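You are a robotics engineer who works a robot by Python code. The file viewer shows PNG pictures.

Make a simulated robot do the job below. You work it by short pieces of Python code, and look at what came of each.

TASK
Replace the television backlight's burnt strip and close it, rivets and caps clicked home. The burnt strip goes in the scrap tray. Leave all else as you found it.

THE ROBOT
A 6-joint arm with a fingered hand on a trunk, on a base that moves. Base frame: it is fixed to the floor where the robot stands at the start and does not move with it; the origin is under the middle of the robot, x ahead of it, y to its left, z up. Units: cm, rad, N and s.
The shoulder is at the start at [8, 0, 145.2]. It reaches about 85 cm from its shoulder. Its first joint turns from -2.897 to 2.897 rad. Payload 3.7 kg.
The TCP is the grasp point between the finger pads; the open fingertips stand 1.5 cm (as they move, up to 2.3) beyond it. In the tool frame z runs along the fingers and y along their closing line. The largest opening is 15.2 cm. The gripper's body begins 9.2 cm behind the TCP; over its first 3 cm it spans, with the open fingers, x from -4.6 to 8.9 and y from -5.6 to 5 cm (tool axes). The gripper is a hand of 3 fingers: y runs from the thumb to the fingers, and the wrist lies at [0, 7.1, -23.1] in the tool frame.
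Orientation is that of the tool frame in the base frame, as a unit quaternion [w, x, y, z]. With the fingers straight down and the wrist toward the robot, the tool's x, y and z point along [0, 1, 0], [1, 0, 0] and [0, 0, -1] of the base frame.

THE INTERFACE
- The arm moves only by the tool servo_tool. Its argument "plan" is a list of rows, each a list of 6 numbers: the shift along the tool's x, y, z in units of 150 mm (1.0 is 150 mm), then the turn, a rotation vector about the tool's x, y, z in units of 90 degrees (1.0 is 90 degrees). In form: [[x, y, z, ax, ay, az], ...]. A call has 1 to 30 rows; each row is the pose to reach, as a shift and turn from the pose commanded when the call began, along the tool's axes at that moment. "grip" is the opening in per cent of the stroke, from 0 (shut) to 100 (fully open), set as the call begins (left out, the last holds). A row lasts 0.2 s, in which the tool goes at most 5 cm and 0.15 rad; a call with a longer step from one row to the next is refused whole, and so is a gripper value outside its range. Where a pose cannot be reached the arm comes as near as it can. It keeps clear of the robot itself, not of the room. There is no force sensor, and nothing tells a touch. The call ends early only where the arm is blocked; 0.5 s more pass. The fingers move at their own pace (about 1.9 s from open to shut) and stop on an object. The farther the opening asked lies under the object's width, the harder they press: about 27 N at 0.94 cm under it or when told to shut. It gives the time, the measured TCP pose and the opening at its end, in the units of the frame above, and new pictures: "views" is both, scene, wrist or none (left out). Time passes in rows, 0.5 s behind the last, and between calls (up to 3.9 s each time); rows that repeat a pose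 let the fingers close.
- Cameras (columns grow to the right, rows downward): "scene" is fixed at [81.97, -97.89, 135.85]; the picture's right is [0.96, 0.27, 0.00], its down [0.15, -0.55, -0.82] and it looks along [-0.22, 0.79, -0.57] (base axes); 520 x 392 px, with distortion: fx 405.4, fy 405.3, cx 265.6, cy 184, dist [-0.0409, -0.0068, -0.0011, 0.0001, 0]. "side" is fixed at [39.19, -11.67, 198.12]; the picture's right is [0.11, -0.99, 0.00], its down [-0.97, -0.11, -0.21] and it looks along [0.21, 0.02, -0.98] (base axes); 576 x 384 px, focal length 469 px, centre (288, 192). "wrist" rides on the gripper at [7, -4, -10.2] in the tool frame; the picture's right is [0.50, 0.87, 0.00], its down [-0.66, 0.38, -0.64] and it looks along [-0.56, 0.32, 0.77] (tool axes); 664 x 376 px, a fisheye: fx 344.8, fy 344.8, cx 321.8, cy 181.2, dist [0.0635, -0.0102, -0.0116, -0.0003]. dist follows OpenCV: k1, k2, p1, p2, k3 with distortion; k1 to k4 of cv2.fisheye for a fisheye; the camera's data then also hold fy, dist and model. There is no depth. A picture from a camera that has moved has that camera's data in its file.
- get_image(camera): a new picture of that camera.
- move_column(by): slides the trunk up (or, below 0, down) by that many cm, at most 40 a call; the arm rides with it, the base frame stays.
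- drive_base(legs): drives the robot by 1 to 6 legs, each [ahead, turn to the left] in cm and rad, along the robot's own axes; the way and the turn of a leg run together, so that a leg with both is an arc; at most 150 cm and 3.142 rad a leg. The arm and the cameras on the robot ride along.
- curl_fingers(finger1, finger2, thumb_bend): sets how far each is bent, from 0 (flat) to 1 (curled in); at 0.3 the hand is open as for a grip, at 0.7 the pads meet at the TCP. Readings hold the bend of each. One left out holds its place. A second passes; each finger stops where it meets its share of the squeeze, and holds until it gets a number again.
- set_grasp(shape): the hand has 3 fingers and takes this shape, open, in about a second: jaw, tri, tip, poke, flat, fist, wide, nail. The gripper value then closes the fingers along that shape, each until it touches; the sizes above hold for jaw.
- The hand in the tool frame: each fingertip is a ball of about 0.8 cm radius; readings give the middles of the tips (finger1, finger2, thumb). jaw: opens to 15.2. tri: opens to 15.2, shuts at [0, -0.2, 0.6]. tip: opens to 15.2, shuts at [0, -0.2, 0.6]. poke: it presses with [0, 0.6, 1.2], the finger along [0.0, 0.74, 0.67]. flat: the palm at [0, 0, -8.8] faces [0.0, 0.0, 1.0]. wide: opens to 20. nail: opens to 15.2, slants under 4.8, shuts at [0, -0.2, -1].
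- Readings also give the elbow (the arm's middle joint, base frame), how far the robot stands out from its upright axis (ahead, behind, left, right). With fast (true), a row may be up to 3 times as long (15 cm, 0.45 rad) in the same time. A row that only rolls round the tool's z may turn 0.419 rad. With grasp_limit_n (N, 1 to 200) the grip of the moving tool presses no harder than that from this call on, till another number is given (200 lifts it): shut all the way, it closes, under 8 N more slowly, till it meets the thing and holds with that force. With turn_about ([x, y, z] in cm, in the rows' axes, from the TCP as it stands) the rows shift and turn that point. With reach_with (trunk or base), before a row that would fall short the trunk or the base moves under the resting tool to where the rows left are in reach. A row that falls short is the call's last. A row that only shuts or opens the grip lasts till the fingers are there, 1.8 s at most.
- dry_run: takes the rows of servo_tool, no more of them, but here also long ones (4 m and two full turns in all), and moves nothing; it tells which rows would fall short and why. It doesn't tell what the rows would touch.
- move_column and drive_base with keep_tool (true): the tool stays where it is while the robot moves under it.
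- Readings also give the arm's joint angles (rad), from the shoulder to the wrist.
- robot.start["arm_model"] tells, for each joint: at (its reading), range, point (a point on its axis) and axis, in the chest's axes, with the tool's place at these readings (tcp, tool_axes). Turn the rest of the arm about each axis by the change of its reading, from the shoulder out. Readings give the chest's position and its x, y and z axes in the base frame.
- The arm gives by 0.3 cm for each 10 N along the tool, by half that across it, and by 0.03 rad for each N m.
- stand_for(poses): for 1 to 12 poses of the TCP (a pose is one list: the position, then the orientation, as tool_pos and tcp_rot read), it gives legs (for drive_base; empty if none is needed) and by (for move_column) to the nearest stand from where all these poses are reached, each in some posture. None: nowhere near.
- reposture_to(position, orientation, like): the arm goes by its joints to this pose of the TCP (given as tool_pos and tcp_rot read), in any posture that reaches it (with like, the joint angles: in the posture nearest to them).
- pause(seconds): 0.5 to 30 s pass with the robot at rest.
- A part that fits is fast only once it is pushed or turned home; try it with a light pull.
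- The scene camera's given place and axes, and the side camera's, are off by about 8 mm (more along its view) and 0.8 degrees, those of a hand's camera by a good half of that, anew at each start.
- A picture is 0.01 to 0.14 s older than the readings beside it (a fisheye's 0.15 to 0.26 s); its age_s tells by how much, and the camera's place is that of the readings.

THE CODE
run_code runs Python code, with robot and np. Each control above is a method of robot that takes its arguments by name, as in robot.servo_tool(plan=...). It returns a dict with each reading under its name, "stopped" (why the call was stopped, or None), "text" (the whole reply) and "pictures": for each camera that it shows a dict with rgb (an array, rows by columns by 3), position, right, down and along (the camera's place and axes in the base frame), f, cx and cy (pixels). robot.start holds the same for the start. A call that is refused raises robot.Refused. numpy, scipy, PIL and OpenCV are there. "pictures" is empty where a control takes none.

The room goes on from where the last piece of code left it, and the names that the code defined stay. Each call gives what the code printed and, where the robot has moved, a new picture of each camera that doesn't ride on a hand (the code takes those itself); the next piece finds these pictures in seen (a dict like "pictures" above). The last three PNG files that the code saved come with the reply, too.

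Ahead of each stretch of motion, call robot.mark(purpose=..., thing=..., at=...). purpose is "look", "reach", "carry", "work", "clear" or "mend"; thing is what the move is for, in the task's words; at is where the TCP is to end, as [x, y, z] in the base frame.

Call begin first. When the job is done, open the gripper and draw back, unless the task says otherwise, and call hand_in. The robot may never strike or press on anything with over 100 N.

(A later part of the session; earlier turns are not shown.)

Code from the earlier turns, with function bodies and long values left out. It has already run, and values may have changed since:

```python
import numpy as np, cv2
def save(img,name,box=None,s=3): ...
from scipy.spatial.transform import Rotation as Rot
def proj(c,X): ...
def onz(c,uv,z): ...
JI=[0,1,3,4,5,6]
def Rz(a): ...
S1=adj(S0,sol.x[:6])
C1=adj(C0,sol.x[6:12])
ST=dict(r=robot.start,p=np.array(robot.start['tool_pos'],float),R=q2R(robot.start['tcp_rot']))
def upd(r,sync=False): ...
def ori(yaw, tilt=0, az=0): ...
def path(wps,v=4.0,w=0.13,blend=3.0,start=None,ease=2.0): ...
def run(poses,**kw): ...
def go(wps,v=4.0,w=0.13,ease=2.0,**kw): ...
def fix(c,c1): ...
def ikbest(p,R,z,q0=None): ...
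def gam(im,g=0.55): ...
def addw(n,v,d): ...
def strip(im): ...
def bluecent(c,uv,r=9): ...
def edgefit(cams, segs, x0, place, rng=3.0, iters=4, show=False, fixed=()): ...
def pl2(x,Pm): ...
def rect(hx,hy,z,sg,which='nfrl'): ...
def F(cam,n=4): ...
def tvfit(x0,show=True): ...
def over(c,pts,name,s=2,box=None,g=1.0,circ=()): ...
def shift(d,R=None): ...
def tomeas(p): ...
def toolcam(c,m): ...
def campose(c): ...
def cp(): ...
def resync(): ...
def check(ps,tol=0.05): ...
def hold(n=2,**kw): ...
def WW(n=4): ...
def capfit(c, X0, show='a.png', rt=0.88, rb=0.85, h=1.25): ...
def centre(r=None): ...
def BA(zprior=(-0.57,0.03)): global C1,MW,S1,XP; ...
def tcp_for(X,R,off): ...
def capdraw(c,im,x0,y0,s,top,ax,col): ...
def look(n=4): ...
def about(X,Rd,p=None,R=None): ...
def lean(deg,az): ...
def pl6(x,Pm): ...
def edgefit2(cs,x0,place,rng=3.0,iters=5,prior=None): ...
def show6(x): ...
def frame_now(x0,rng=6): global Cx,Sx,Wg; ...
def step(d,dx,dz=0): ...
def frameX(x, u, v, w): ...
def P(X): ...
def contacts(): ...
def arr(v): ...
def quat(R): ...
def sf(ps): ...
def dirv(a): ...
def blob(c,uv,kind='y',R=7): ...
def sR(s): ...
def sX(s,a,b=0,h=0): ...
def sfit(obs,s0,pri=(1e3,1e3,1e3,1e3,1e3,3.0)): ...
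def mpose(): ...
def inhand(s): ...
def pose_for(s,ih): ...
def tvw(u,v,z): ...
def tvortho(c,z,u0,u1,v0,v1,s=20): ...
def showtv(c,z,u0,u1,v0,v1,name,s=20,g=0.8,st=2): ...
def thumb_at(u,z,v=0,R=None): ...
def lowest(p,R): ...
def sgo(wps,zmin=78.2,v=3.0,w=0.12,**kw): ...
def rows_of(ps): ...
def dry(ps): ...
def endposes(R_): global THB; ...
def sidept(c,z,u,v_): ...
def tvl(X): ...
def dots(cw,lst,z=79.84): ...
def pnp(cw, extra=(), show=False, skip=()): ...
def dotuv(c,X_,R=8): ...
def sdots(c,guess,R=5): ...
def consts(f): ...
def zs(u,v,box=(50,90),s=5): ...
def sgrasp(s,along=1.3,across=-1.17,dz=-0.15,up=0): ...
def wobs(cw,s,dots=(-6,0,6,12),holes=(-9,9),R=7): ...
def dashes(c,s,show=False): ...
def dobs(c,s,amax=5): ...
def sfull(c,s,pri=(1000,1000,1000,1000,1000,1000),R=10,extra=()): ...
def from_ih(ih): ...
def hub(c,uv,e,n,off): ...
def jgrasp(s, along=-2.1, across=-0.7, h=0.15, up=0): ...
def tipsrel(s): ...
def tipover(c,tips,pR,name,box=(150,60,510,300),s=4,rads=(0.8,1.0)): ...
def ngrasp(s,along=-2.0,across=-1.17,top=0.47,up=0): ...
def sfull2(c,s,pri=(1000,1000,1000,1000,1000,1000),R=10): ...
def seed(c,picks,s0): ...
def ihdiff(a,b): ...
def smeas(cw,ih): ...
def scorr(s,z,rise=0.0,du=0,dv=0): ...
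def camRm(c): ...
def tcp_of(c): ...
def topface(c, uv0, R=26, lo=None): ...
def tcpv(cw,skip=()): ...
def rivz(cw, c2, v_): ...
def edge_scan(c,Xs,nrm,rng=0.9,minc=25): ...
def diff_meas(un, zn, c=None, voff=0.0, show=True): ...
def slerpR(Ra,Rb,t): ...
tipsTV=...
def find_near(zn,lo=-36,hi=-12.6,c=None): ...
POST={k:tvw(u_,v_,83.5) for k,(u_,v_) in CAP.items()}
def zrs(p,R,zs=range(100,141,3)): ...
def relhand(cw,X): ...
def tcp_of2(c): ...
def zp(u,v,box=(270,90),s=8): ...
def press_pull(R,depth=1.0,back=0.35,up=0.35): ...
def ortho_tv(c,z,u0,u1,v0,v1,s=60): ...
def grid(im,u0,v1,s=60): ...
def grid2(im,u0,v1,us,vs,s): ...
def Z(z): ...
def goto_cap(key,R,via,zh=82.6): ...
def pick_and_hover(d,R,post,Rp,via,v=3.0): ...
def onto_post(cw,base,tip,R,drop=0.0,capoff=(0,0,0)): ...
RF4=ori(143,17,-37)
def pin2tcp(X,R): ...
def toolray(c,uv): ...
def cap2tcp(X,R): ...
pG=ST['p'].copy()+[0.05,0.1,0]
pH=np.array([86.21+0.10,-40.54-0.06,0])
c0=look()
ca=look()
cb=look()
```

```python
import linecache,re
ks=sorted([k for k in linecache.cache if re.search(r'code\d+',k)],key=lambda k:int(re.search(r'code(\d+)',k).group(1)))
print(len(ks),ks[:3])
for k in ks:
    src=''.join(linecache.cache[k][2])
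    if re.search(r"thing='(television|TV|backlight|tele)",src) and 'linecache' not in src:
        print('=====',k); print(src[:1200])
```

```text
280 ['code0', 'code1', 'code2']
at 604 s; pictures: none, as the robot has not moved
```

```python
RPU=ori(139.6,25,-40.4)
MID=np.array([0,5.5,-0.9])
def mid2tcp(X,R): return np.array(X,float)-R@MID
m0=tvw(-7.5,14.45,80.1)
DSP=np.array([85.8-75.02,-29.9+21.39,0]); print(m0,DSP,np.linalg.norm(DSP))
wps=[(ST['p']+[-0.5,0.5,4.0],RF4),(mid2tcp(m0+[2,-4,7.5],RPU),RPU),(mid2tcp(m0+[0,0,5],RPU),RPU)]
ps=path(wps,v=3.0)
t=dry(ps+[(mid2tcp(m0,RPU),RPU),(mid2tcp(m0+DSP*0.6,RPU),RPU),(mid2tcp(m0+DSP*1.2,RPU),RPU),(mid2tcp(m0+DSP*1.2,Rz(0.1)@RPU),Rz(0.1)@RPU)]); print(len(ps),t)
if 'every row' in t:
    robot.mark(purpose='reach',thing='television backlight',at=[float(v) for v in np.round(mid2tcp(m0,RPU),1)])
    go(wps,v=3.0,grip=100,grasp_limit_n=200)
    r=upd(robot.set_grasp(shape='wide')); print(r['fingertips'],r['bend'],r['finger_gap'])
    print(tipsTV())
    cw=WW(); save(cw['rgb'],'a.png',s=2)
```

```text
[67.03 -7.21 80.1 ] [10.78 -8.51  0.  ] 13.734209114470334
15 every row is in reach
fingertips at the last pose, as now bent (base frame): [[83.2, -21.3, 80.5], [84.8, -19.1, 80.5], [85.8, -21.4, 81.6]]
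t 607.3 at [ 71.21 -10.69  86.37] err [ 0.1  -0.01 -0.24] rot 0.008 gap 15.03 q [-0.58  0.58  1.95 -0.82 -1.61 -2.66]
[[9.35, 5.41, -0.9], [-9.38, 5.4, -0.88], [0.01, -10.91, -1.17]] [0.09, 0.09, 0.03] 19.63
[array([-13.59,   7.4 ,  84.87]), array([-1.02, 21.29, 84.94]), array([ 3.52,  4.49, 92.11])]
at 608 s; pictures: scene, side, a.png
```

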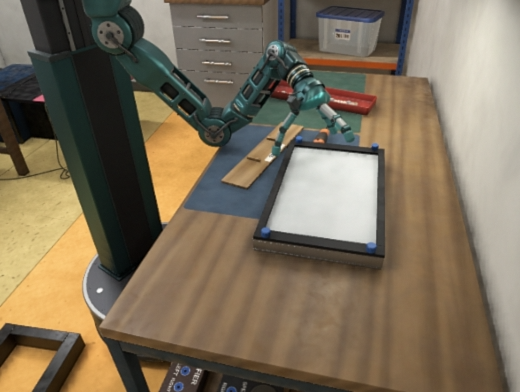

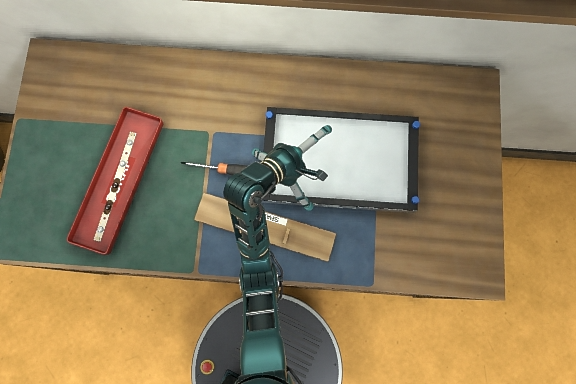

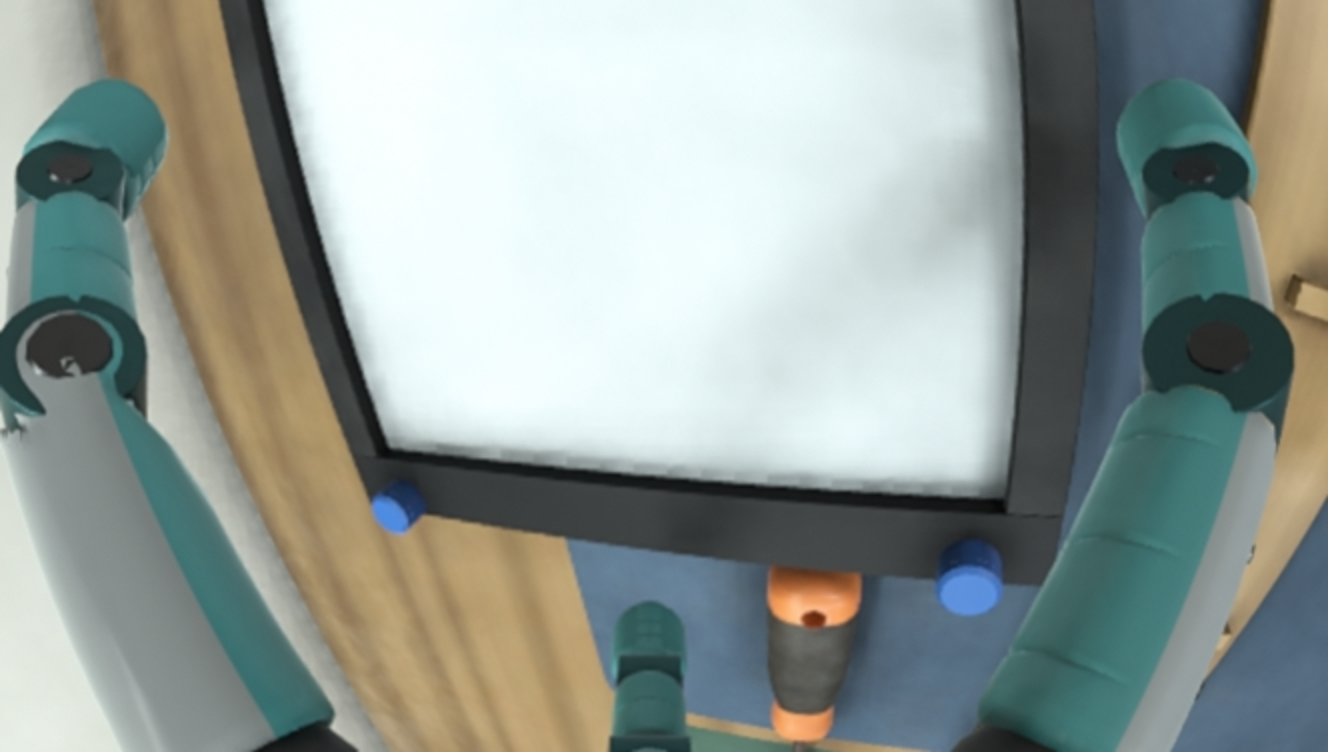

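```python
print(ST['r']['elbow'],ST['r']['chest position'])
q0=np.array(ST['r']['joint angles'])
for zc in (111.1,117,121,125):
    for s in (0,0.5,1.15):
        p=mid2tcp(m0+DSP*s,RPU); q,e,el,wr=ikbest(p,RPU,zc,q0); print(zc,s,round(e,3),np.round(q[JI],2),np.round(el,1))
Xw=[tvw(-12.5,20,81.87),tvw(-12.5,7,81.87),tvw(-1,20,81.87),tvw(12.5,20,81.87)]
pm,Rm=mpose(); tp=[pm+Rm@np.array(t) for t in ST['r']['fingertips'][:2]]
over(cw,Xw+tp+[np.r_[t[:2],80.1] for t in tp]+[np.r_[t[:2],77.9] for t in tp],'a.png',s=2)
```

```text
[41.68, -4.83, 84.69] [12.92, -6.94, 111.22]
111.1 0 0.0 [-0.58  0.49  1.91 -0.83 -1.52 -2.56] [39.1 -5.  82.6]
111.1 0.5 0.0 [-0.46  0.6   1.7  -0.74 -1.39 -2.55] [42.4 -7.  84.8]
111.1 1.15 0.0 [-0.33  0.78  1.33 -0.68 -1.18 -2.5 ] [46.9 -9.8 89.2]
117 0 0.0 [-0.58  0.39  1.81 -0.84 -1.39 -2.42] [36.3 -5.7 86.8]
117 0.5 0.0 [-0.46  0.51  1.6  -0.77 -1.26 -2.42] [40.2 -7.3 89. ]
117 1.15 0.0 [-0.33  0.72  1.22 -0.74 -1.05 -2.38] [45.5 -9.8 93.5]
121 0 0.0 [-0.58  0.34  1.73 -0.87 -1.3  -2.31] [34.9 -6.1 90.1]
121 0.5 0.0 [-0.46  0.47  1.51 -0.81 -1.16 -2.32] [39.  -7.4 92.2]
121 1.15 0.0 [-0.33  0.69  1.11 -0.8  -0.95 -2.27] [44.9 -9.8 97. ]
125 0 0.0 [-0.58  0.31  1.62 -0.9  -1.22 -2.2 ] [33.8 -6.3 93.6]
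125 0.5 0.0 [-0.46  0.45  1.4  -0.86 -1.07 -2.21] [38.3 -7.5 95.7]
125 1.15 0.0 [-0.33  0.69  0.97 -0.88 -0.85 -2.13] [ 44.8  -9.8 100.9]
at 608 s; pictures: a.png
```

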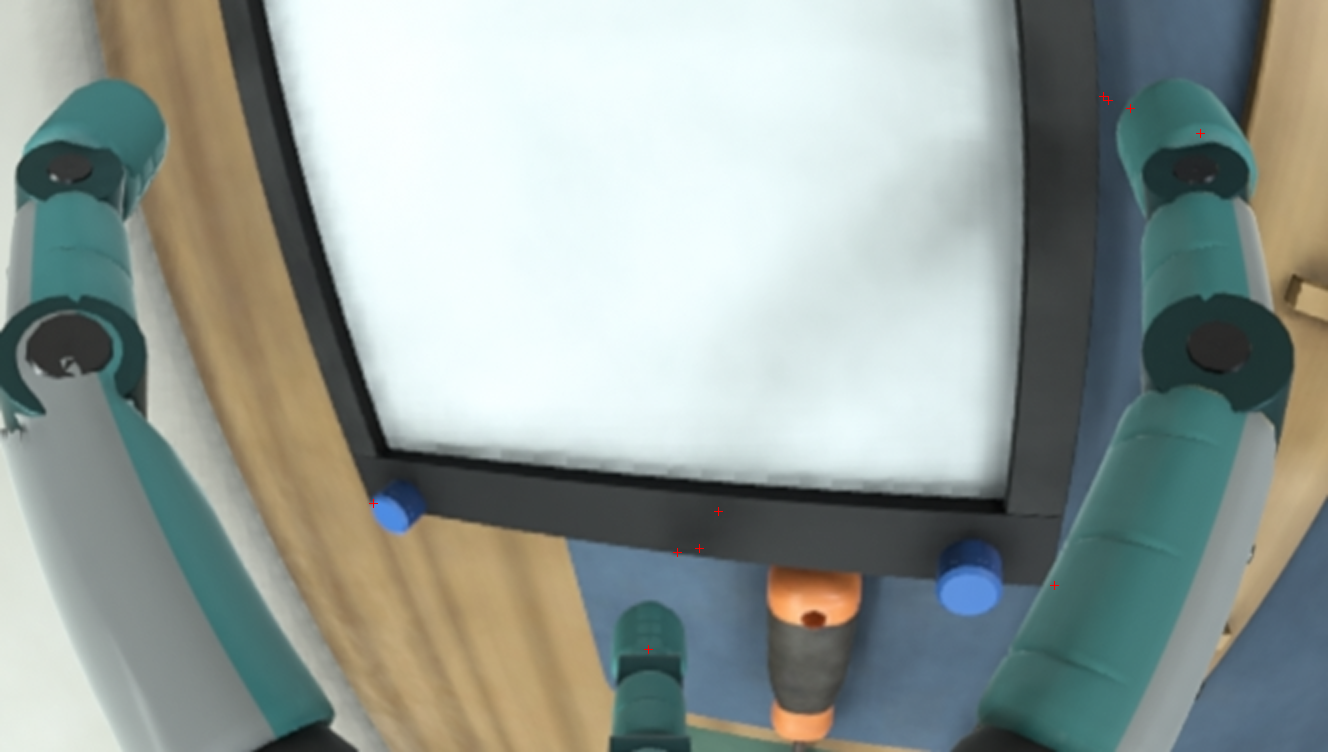

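```python
print([np.round(tvl(onz(cw,(u/2,v/2),79.5)),1) for u,v in [(768,595),(862,595)]])
robot.mark(purpose='reach',thing='television backlight',at=[float(v) for v in np.round(mid2tcp(m0,RPU),1)])
Rkeep=ST['R'].copy(); r=robot.move_column(by=10,keep_tool=True); upd(r,True); ST['R']=Rkeep
print(r['stopped'],r['tool_pos'],r['elbow'],tipsTV(),Rot.from_matrix(mpose()[1]@RPU.T).magnitude())
```

```text
[array([-3.2, 23.7, 79.5]), array([-6.6, 23.2, 79.5])]
None [71.19, -10.77, 86.25] [36.41, -5.56, 91.03] [array([-13.83,   7.3 ,  84.81]), array([-1.07, 21.24, 84.79]), array([ 3.47,  4.44, 91.96])] 0.007589426330424723
at 610 s; pictures: scene, side
```

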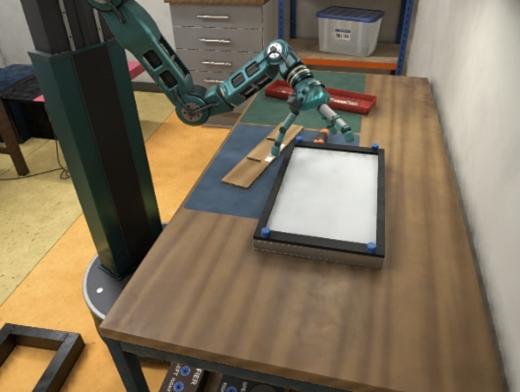

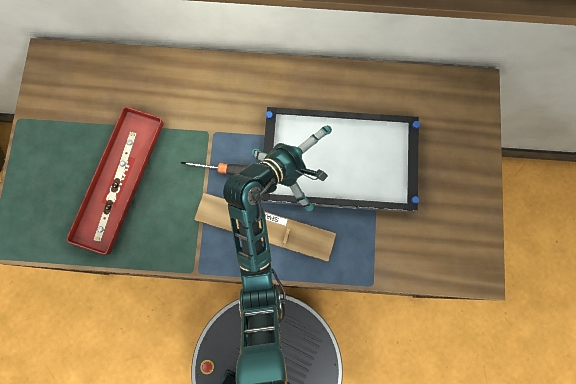

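```python
go([(ST['p']+[-0.15,0.3,-1.5],RPU),(ST['p']+[-0.15,0.3,-4.55],RPU)],v=1.2)
print(tipsTV(),ST['r']['chest axes'][2],ST['r']['elbow'])
cw=look(); save(cw['rgb'],'a.png',s=2)
Cx=F('scene',4); save(gam(Cx['rgb'],.7),'b.png',(240,90,400,210),6)
```

```text
t 611.7 at [ 71.   -10.24  81.78] err [-0.04  0.23  0.08] rot 0.008 gap 19.83 q [-0.59  0.34  1.73 -0.87 -1.3  -2.31]
[array([-14.  ,   7.84,  80.34]), array([-1.25, 21.77, 80.32]), array([ 3.3 ,  4.97, 87.49])] [0.0, 0.0001, 1.0] [34.91, -5.76, 90.3]
at 612 s; pictures: scene, side, a.png, b.png
```

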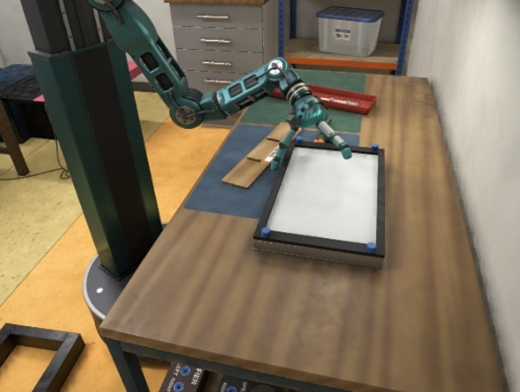

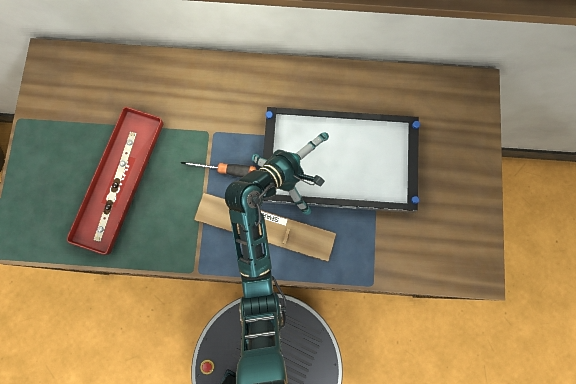

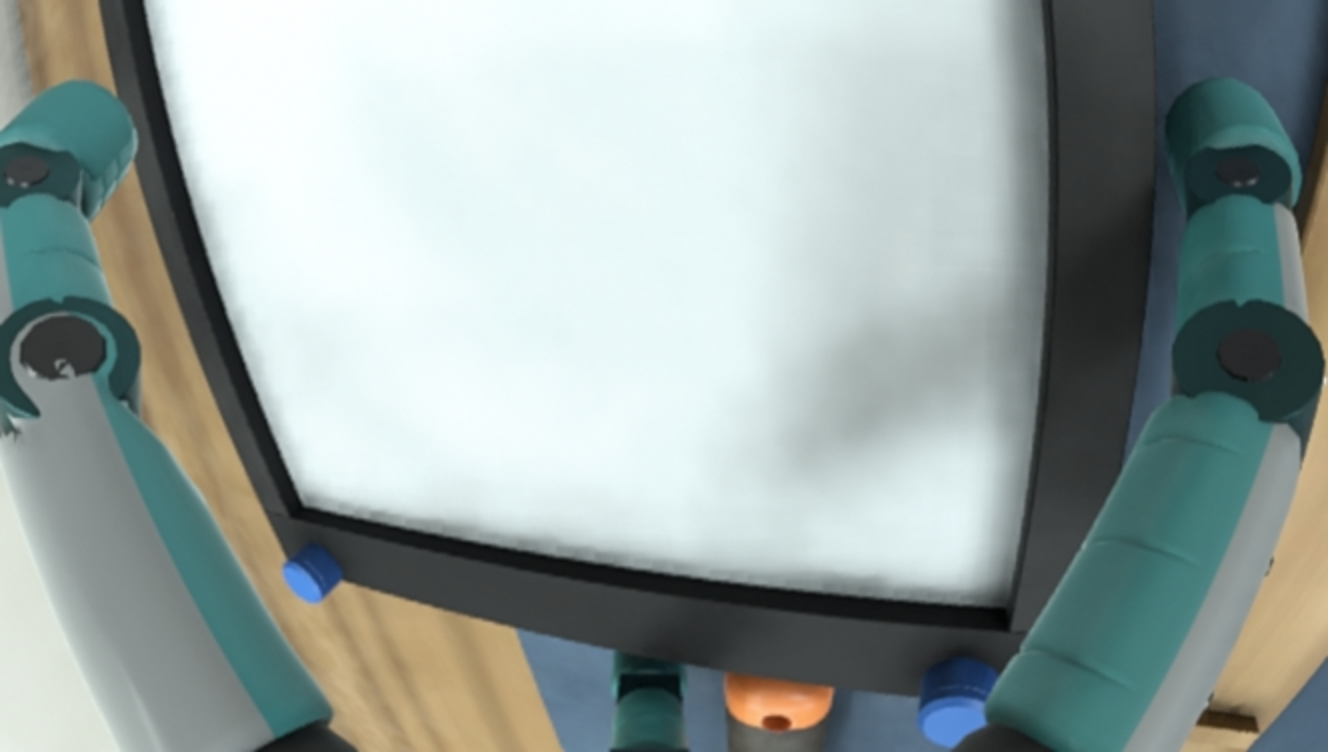

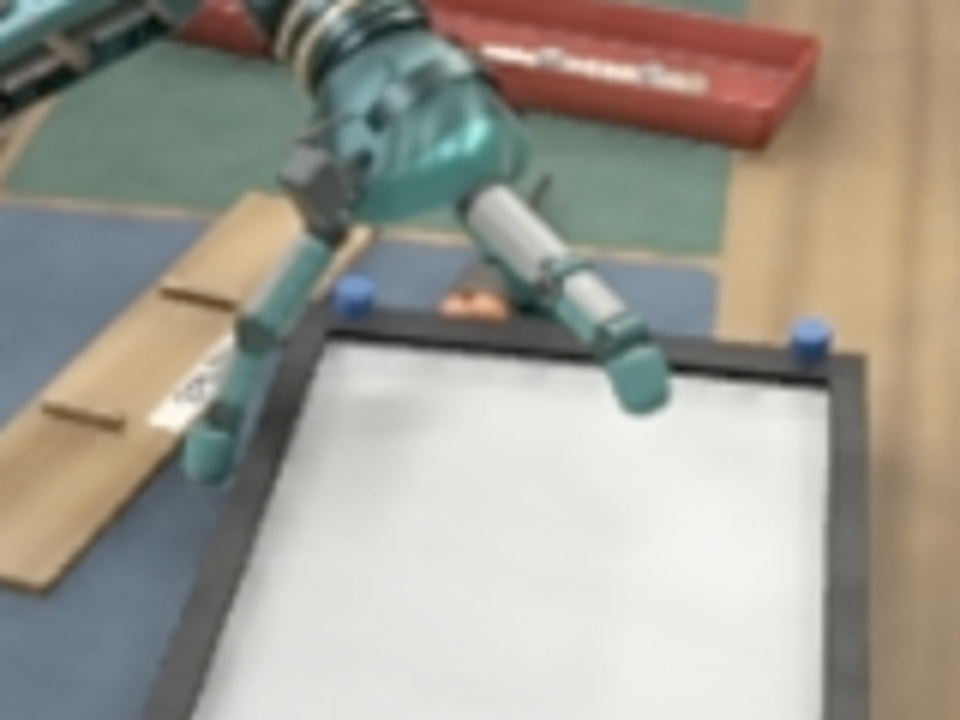

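```python
dn=DSP/np.linalg.norm(DSP)
pS=ST['p'].copy()
robot.mark(purpose='work',thing='push the television backlight back to its place',at=[float(v) for v in np.round(pS+DSP+dn*0.8,1)])
R3=Rz(np.radians(3))@RPU
go([(pS+dn*2.2+[0,0,-0.4],R3),(pS+dn*5+[0,0,-0.45],R3)],v=0.7)
print(tipsTV(),ST['r']['chest axes'][2],ST['r']['fingertips'],ST['r']['bend'])
print('rot',np.degrees(Rot.from_matrix(mpose()[1]@RPU.T).as_rotvec()))
cw=WW(); save(cw['rgb'],'a.png',s=2)
Sx=F('side',3);Cx=F('scene',3)
def capxy(c,guess):
    out={}
    for k,g in guess.items():
        uv,w=bluecent(c,proj(c,np.r_[g[:2],82.7])[0],r=9)
        if uv is not None and w>8: out[k]=np.round(onz(c,[uv],82.75)[0][:2],2)
    return out
g={k:POST[k]+dn*3 for k in POST}
print(capxy(Sx,g)); print(capxy(Cx,g)); print({k:POST[k][:2] for k in POST})
```

```text
t 614.7 at [ 74.33 -13.15  81.66] err [-0.63  0.42  0.41] rot 0.024 gap 19.95 q [-0.49  0.42  1.6  -0.79 -1.2  -2.35]
[array([-10.7 ,   4.6 ,  80.21]), array([ 1.57, 19.11, 80.31]), array([ 6.77,  2.09, 87.22])] [-0.0032, 0.0015, 1.0] [[9.48, 5.55, -0.95], [-9.53, 5.63, -1.02], [0.01, -10.91, -1.17]] [0.08, 0.07, 0.03]
rot [0.59 0.4  1.85]
{'FL': array([86.89, -3.65]), 'FR': array([ 87.92, -41.92]), 'NR': array([ 67.96, -42.53])}
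{'NL': array([67.03, -3.77]), 'FL': array([86.77, -3.33]), 'FR': array([ 87.85, -41.89]), 'NR': array([ 67.79, -42.41])}
{'NL': array([64.37, -2.57]), 'FL': array([84.35, -1.88]), 'FR': array([ 85.67, -40.21]), 'NR': array([ 65.69, -40.9 ])}
at 615 s; pictures: scene, side, a.png
```

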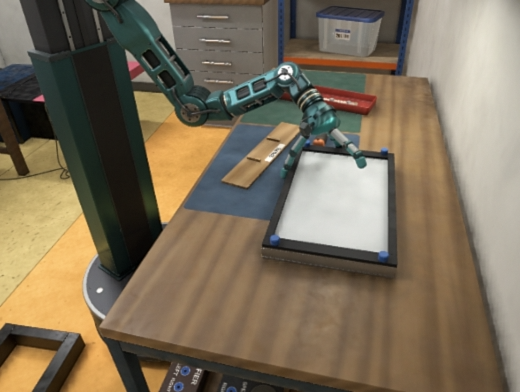

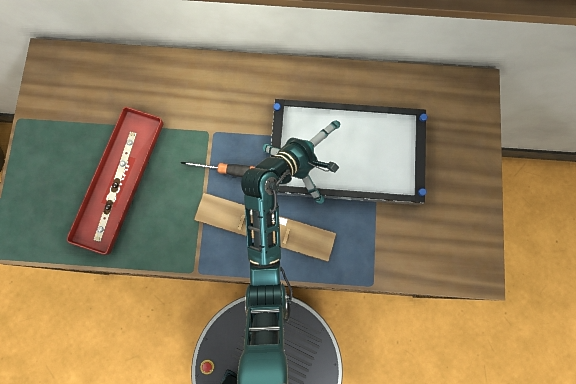

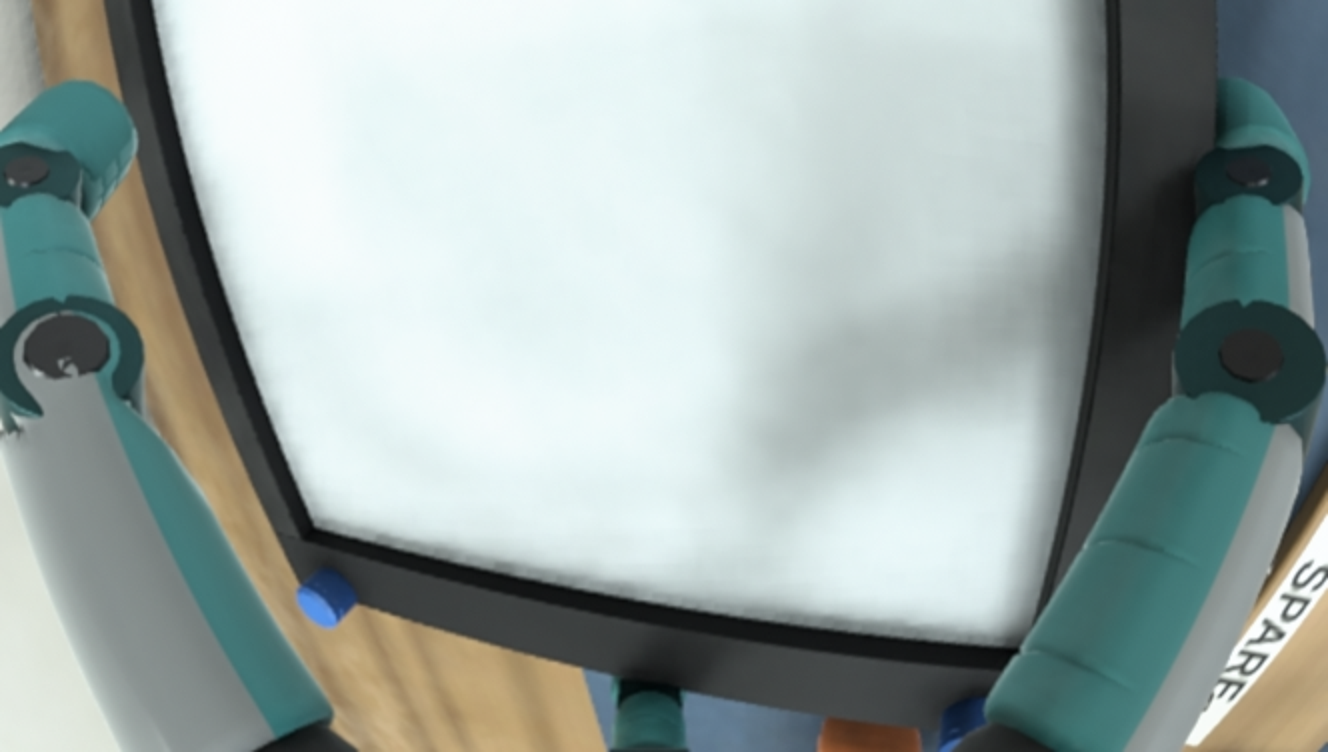

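```python
cs=capxy(Sx,g); cen=(cs['FL']+cs['NR'])/2; rem=np.r_[np.array([85.8,-29.9])-cen,0]; print(cen,rem)
R35=Rz(np.radians(3.5))@RPU
go([(ST['p']+rem,R35)],v=0.9)
print(ST['r']['chest axes'][2],ST['r']['fingertips'],ST['r']['bend'])
Sx=F('side',3);Cx=F('scene',3)
g={k:POST[k]+DSP for k in POST}
cs=capxy(Sx,g); cc=capxy(Cx,g); print(cs); print(cc); print({k:np.round(g[k][:2],2) for k in POST})
cw=WW(); save(cw['rgb'],'a.png',s=2)
```

```text
[ 77.42 -23.09] [ 8.38 -6.81  0.  ]
t 618.0 at [ 82.91 -19.82  81.75] err [-0.43  0.56  0.5 ] rot 0.020 gap 19.95 q [-0.33  0.67  1.15 -0.74 -0.94 -2.33]
[-0.0028, 0.0017, 1.0] [[9.48, 5.55, -0.95], [-9.62, 5.49, -1.07], [0.01, -10.91, -1.17]] [0.08, 0.07, 0.03]
{'FL': array([ 95.38, -10.17]), 'FR': array([ 96.82, -48.4 ]), 'NR': array([ 76.88, -49.26])}
{'FL': array([95.38, -9.87]), 'FR': array([ 96.84, -48.41]), 'NR': array([ 76.77, -49.21])}
{'NL': array([ 75.15, -11.08]), 'FL': array([ 95.13, -10.39]), 'FR': array([ 96.45, -48.72]), 'NR': array([ 76.47, -49.41])}
at 618 s; pictures: scene, side, a.png
```

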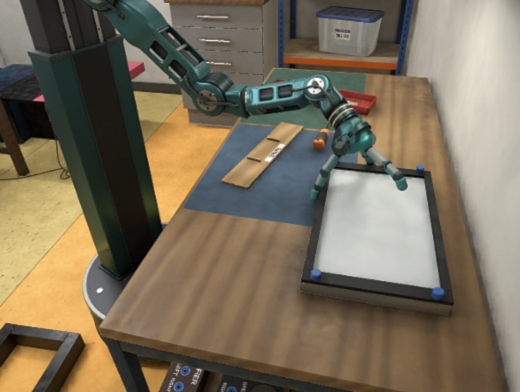

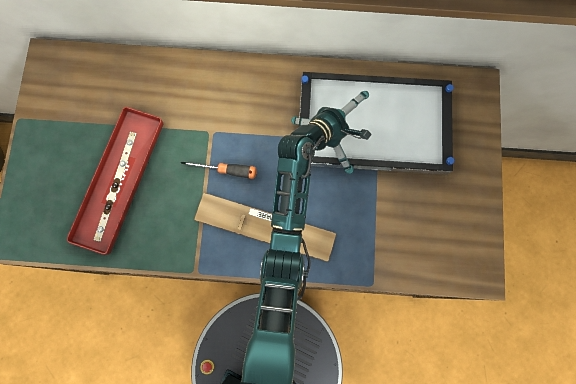

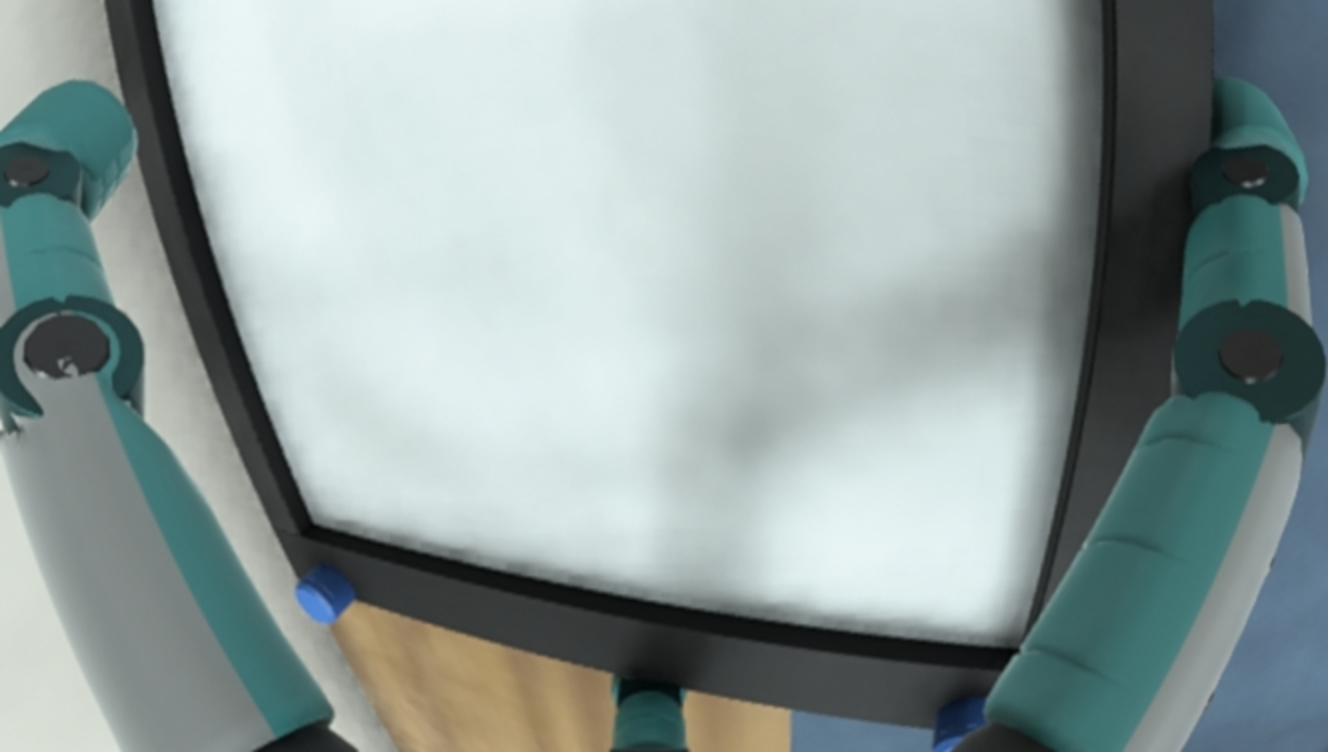

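```python
p0=ST['p'].copy()
pE=np.array([68,-8,102.0])
wps=[(p0-dn*2.4+[0,0,0.45],Rz(np.radians(2.3))@RPU),(p0-dn*4+[0,0,7],RPU),(pE,RPU)]
ps=path([wps[0]],v=1.0)
ps+=path(wps[1:],v=3.0,start=wps[0])
t=dry(ps); print(t)
q,e,el,wr=ikbest(pE,RPU,121.2,np.array(ST['r']['joint angles'])); print(el,e)
if 'every row' in t and el[2]>88:
    robot.mark(purpose='clear',thing='television backlight',at=pE.tolist())
    run(ps)
    Sx=F('side',4);Cx=F('scene',4);cw=WW()
    s0=robot.start['pictures']
    save(np.vstack([s0['side']['rgb'][30:300],Sx['rgb'][30:300]]),'a.png',None,2)
    save(np.vstack([s0['scene']['rgb'][60:330,150:500],Cx['rgb'][60:330,150:500]]),'b.png',None,2.5)
    save(cw['rgb'],'c.png',s=2)
```

```text
every row is in reach
fingertips at the last pose, as now bent (base frame): [[57.7, -11.8, 100.6], [70.0, 2.8, 100.7], [75.1, -14.1, 107.7]]
[43.17 -1.7  97.05] 8.393012710357944e-14
t 621.7 at [ 67.76  -8.07 101.95] err [-0.24 -0.07 -0.05] rot 0.010 gap 19.82 q [-0.67  0.68  2.09 -0.92 -1.8  -2.81]
at 622 s; pictures: scene, side, a.png, b.png, c.png
```

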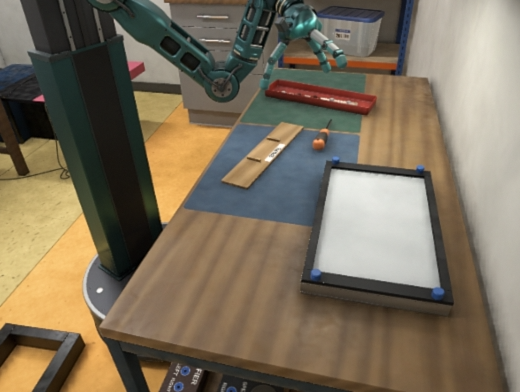

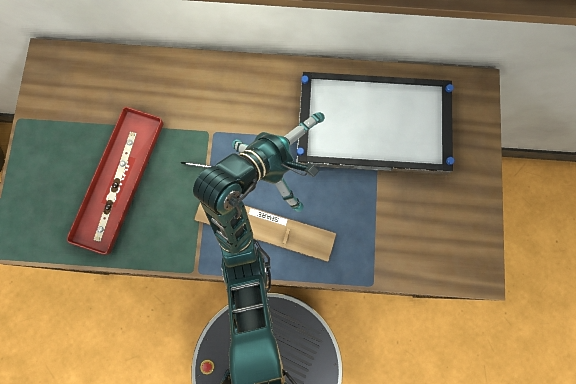

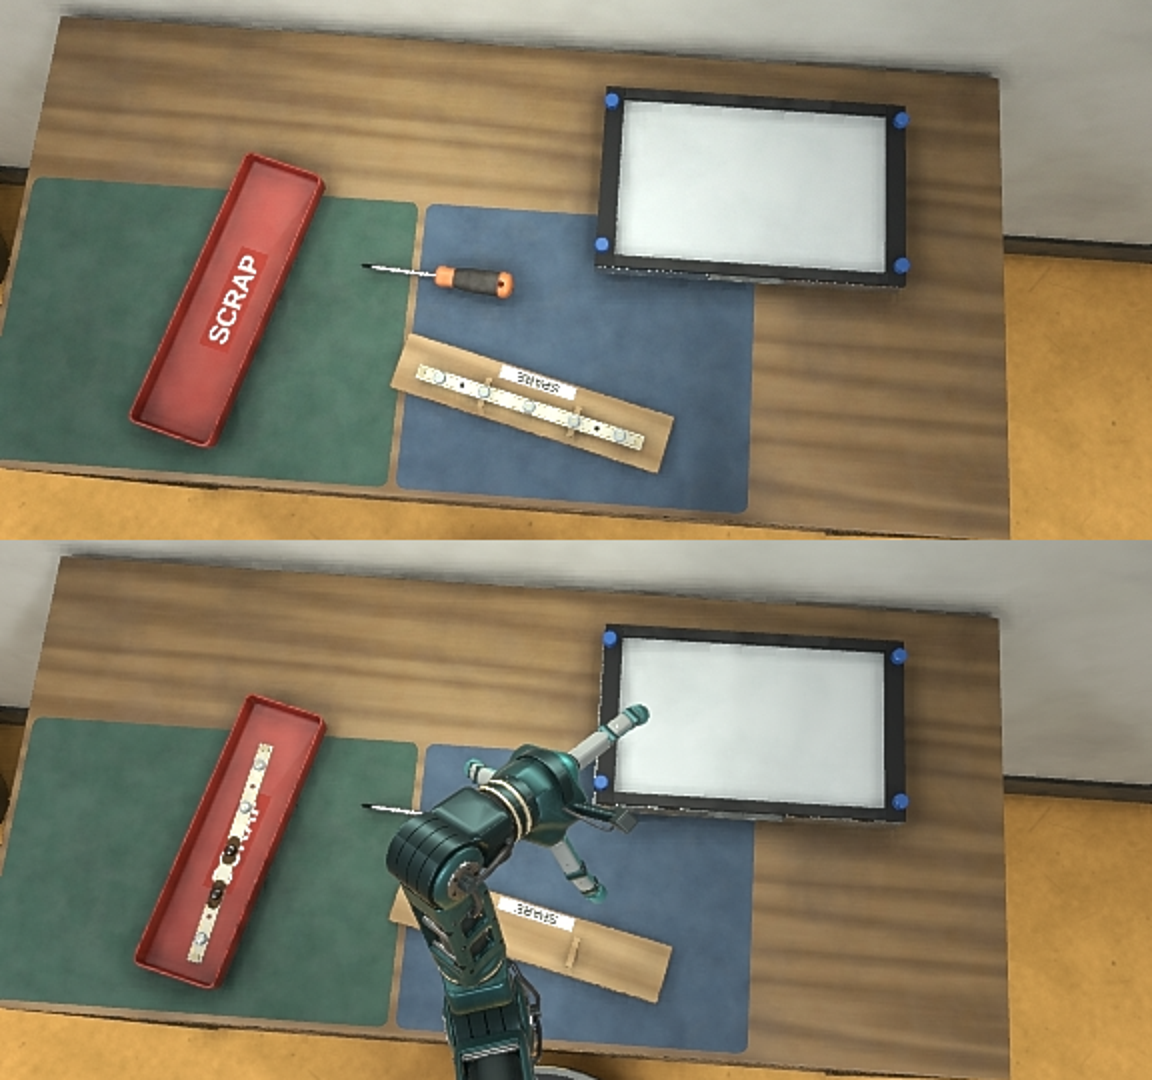

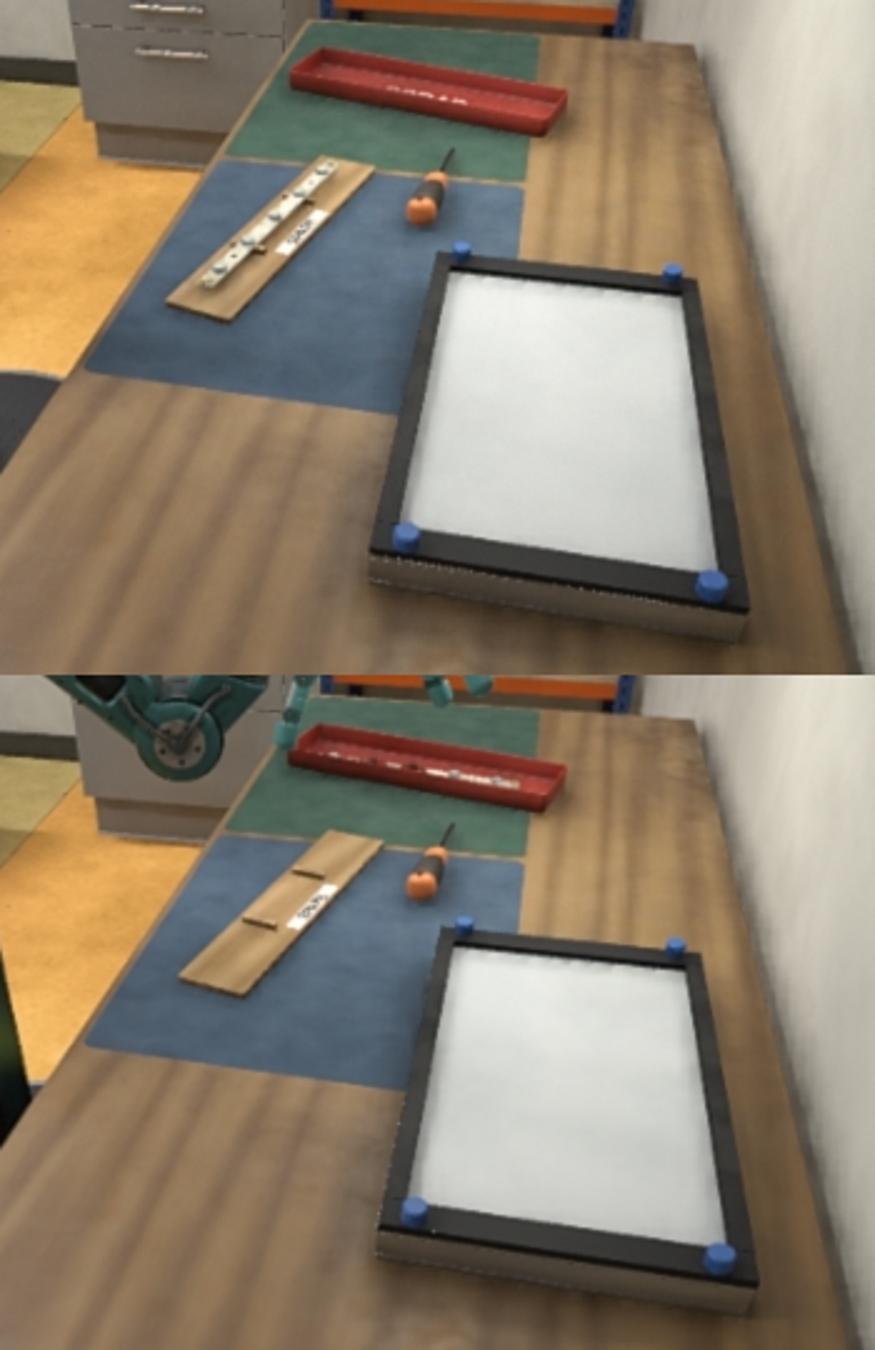

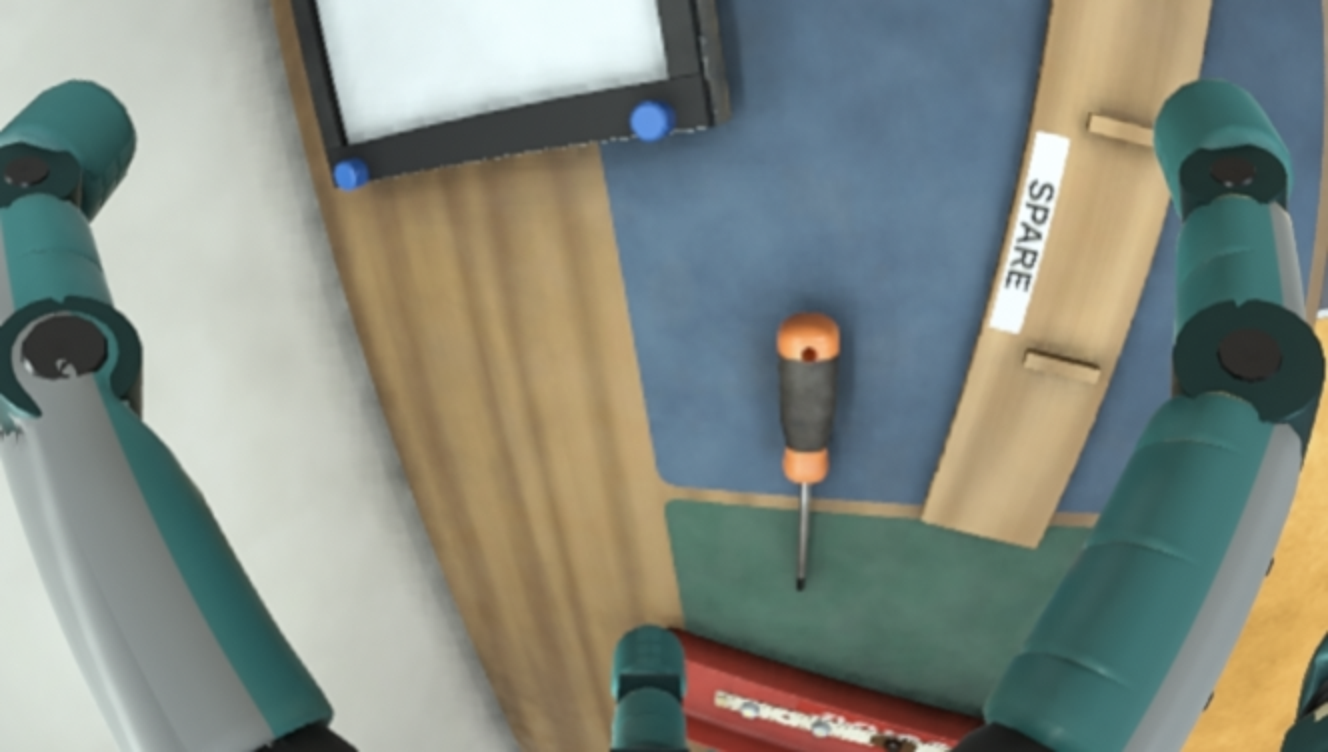

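```python
Sx=F('side',8);Cx=F('scene',8)
save(np.hstack([gam(s0['scene']['rgb'][150:325,290:460],.7),gam(Cx['rgb'][150:325,290:460],.7)]),'a.png',None,4.5)
save(np.vstack([gam(s0['side']['rgb'][65:182,290:462],.7),gam(Sx['rgb'][65:182,290:462],.7)]),'b.png',None,5)
g={k:POST[k]+DSP for k in POST}
print(capxy(fix(s0['side'],S1),g)); print(capxy(Sx,g))
print(capxy(fix(s0['scene'],C1),g)); print(capxy(Cx,g))
```

```text
{'NL': array([ 75.1 , -11.05]), 'FL': array([ 95.06, -10.49]), 'FR': array([ 96.29, -48.72]), 'NR': array([ 76.38, -49.45])}
{'NL': array([ 75.39, -10.9 ]), 'FL': array([ 95.34, -10.19]), 'FR': array([ 96.83, -48.4 ]), 'NR': array([ 76.88, -49.27])}
{'NL': array([ 74.98, -10.7 ]), 'FL': array([ 95.08, -10.18]), 'FR': array([ 96.33, -48.69]), 'NR': array([ 76.26, -49.38])}
{'NL': array([ 75.22, -10.52]), 'FL': array([ 95.33, -10.02]), 'FR': array([ 96.86, -48.4 ]), 'NR': array([ 76.77, -49.22])}
at 622 s; pictures: a.png, b.png
```

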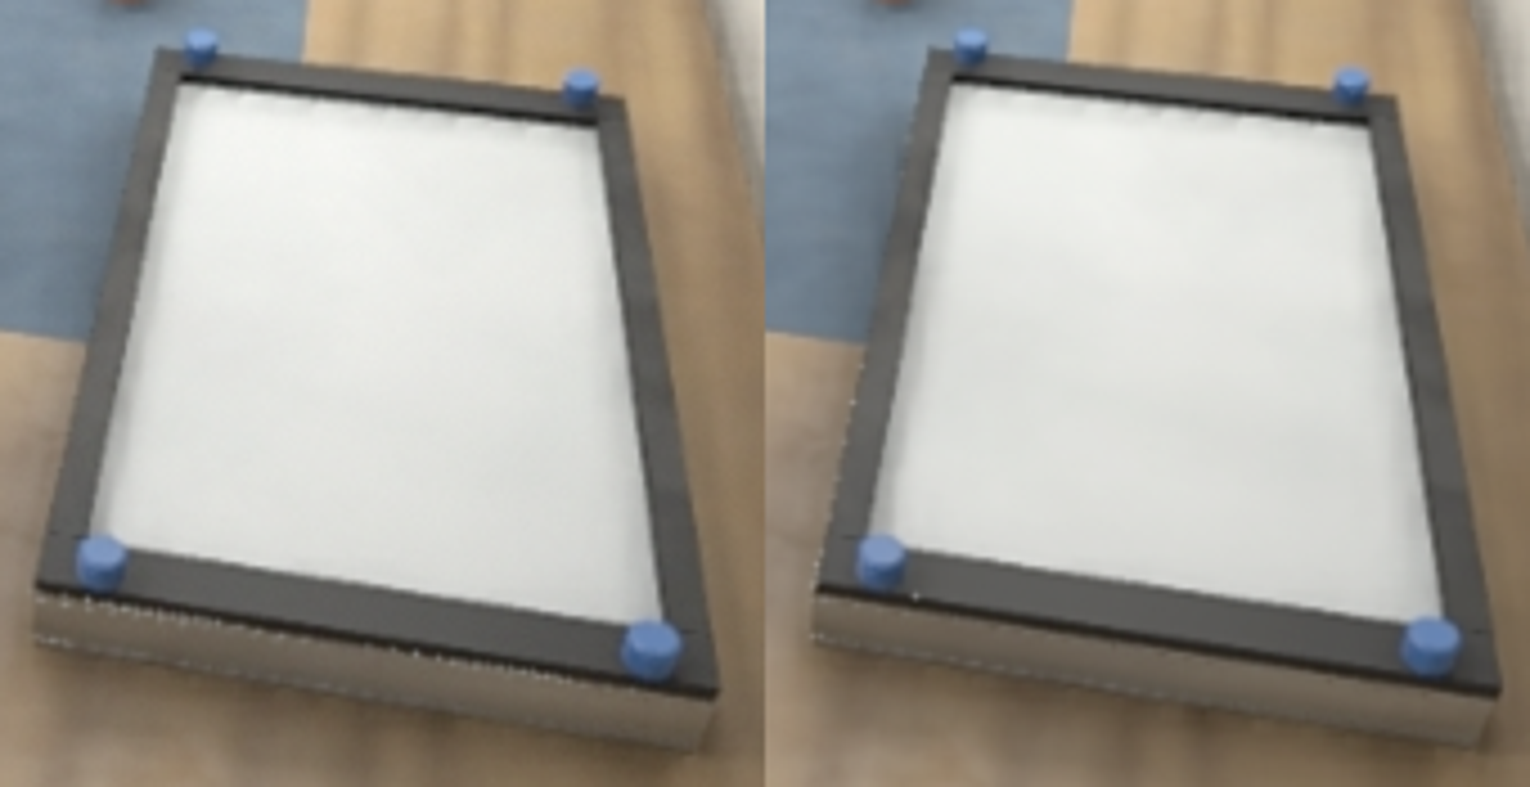

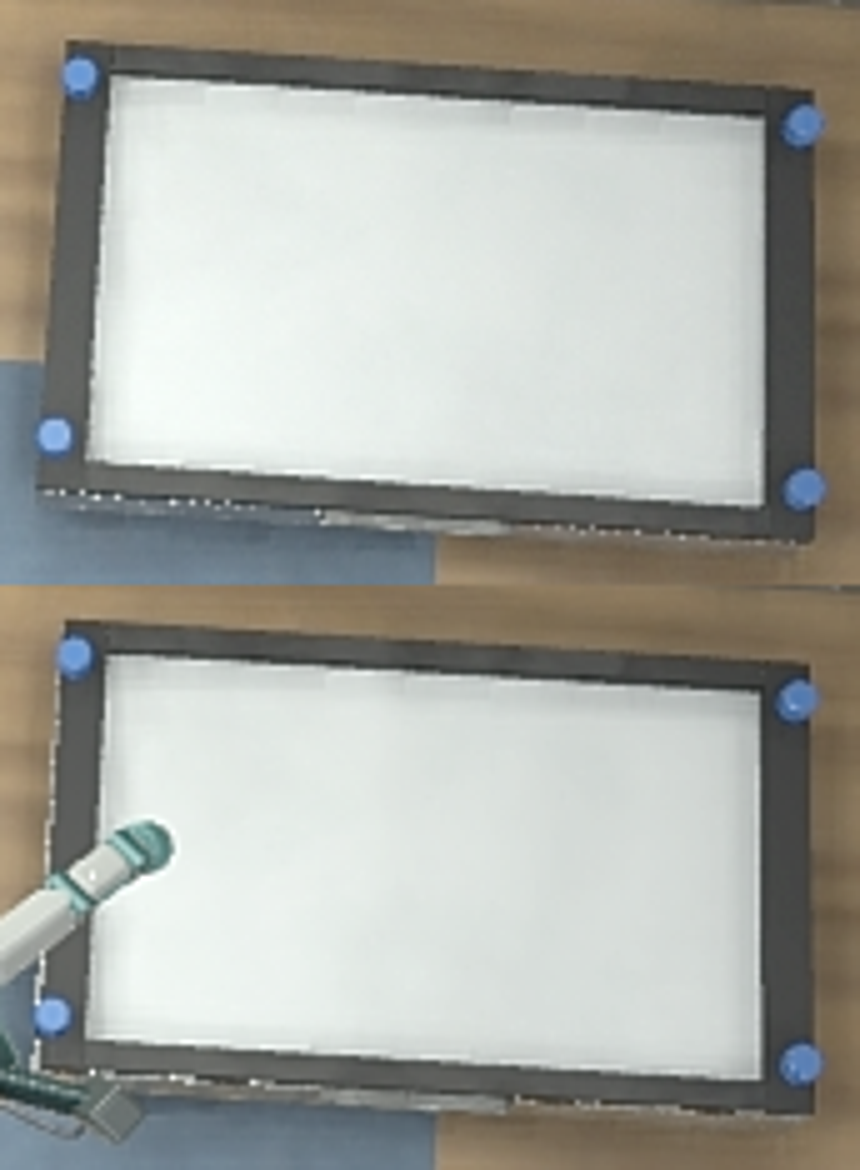

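Request:
hand_in()

```text
Handed in.
```

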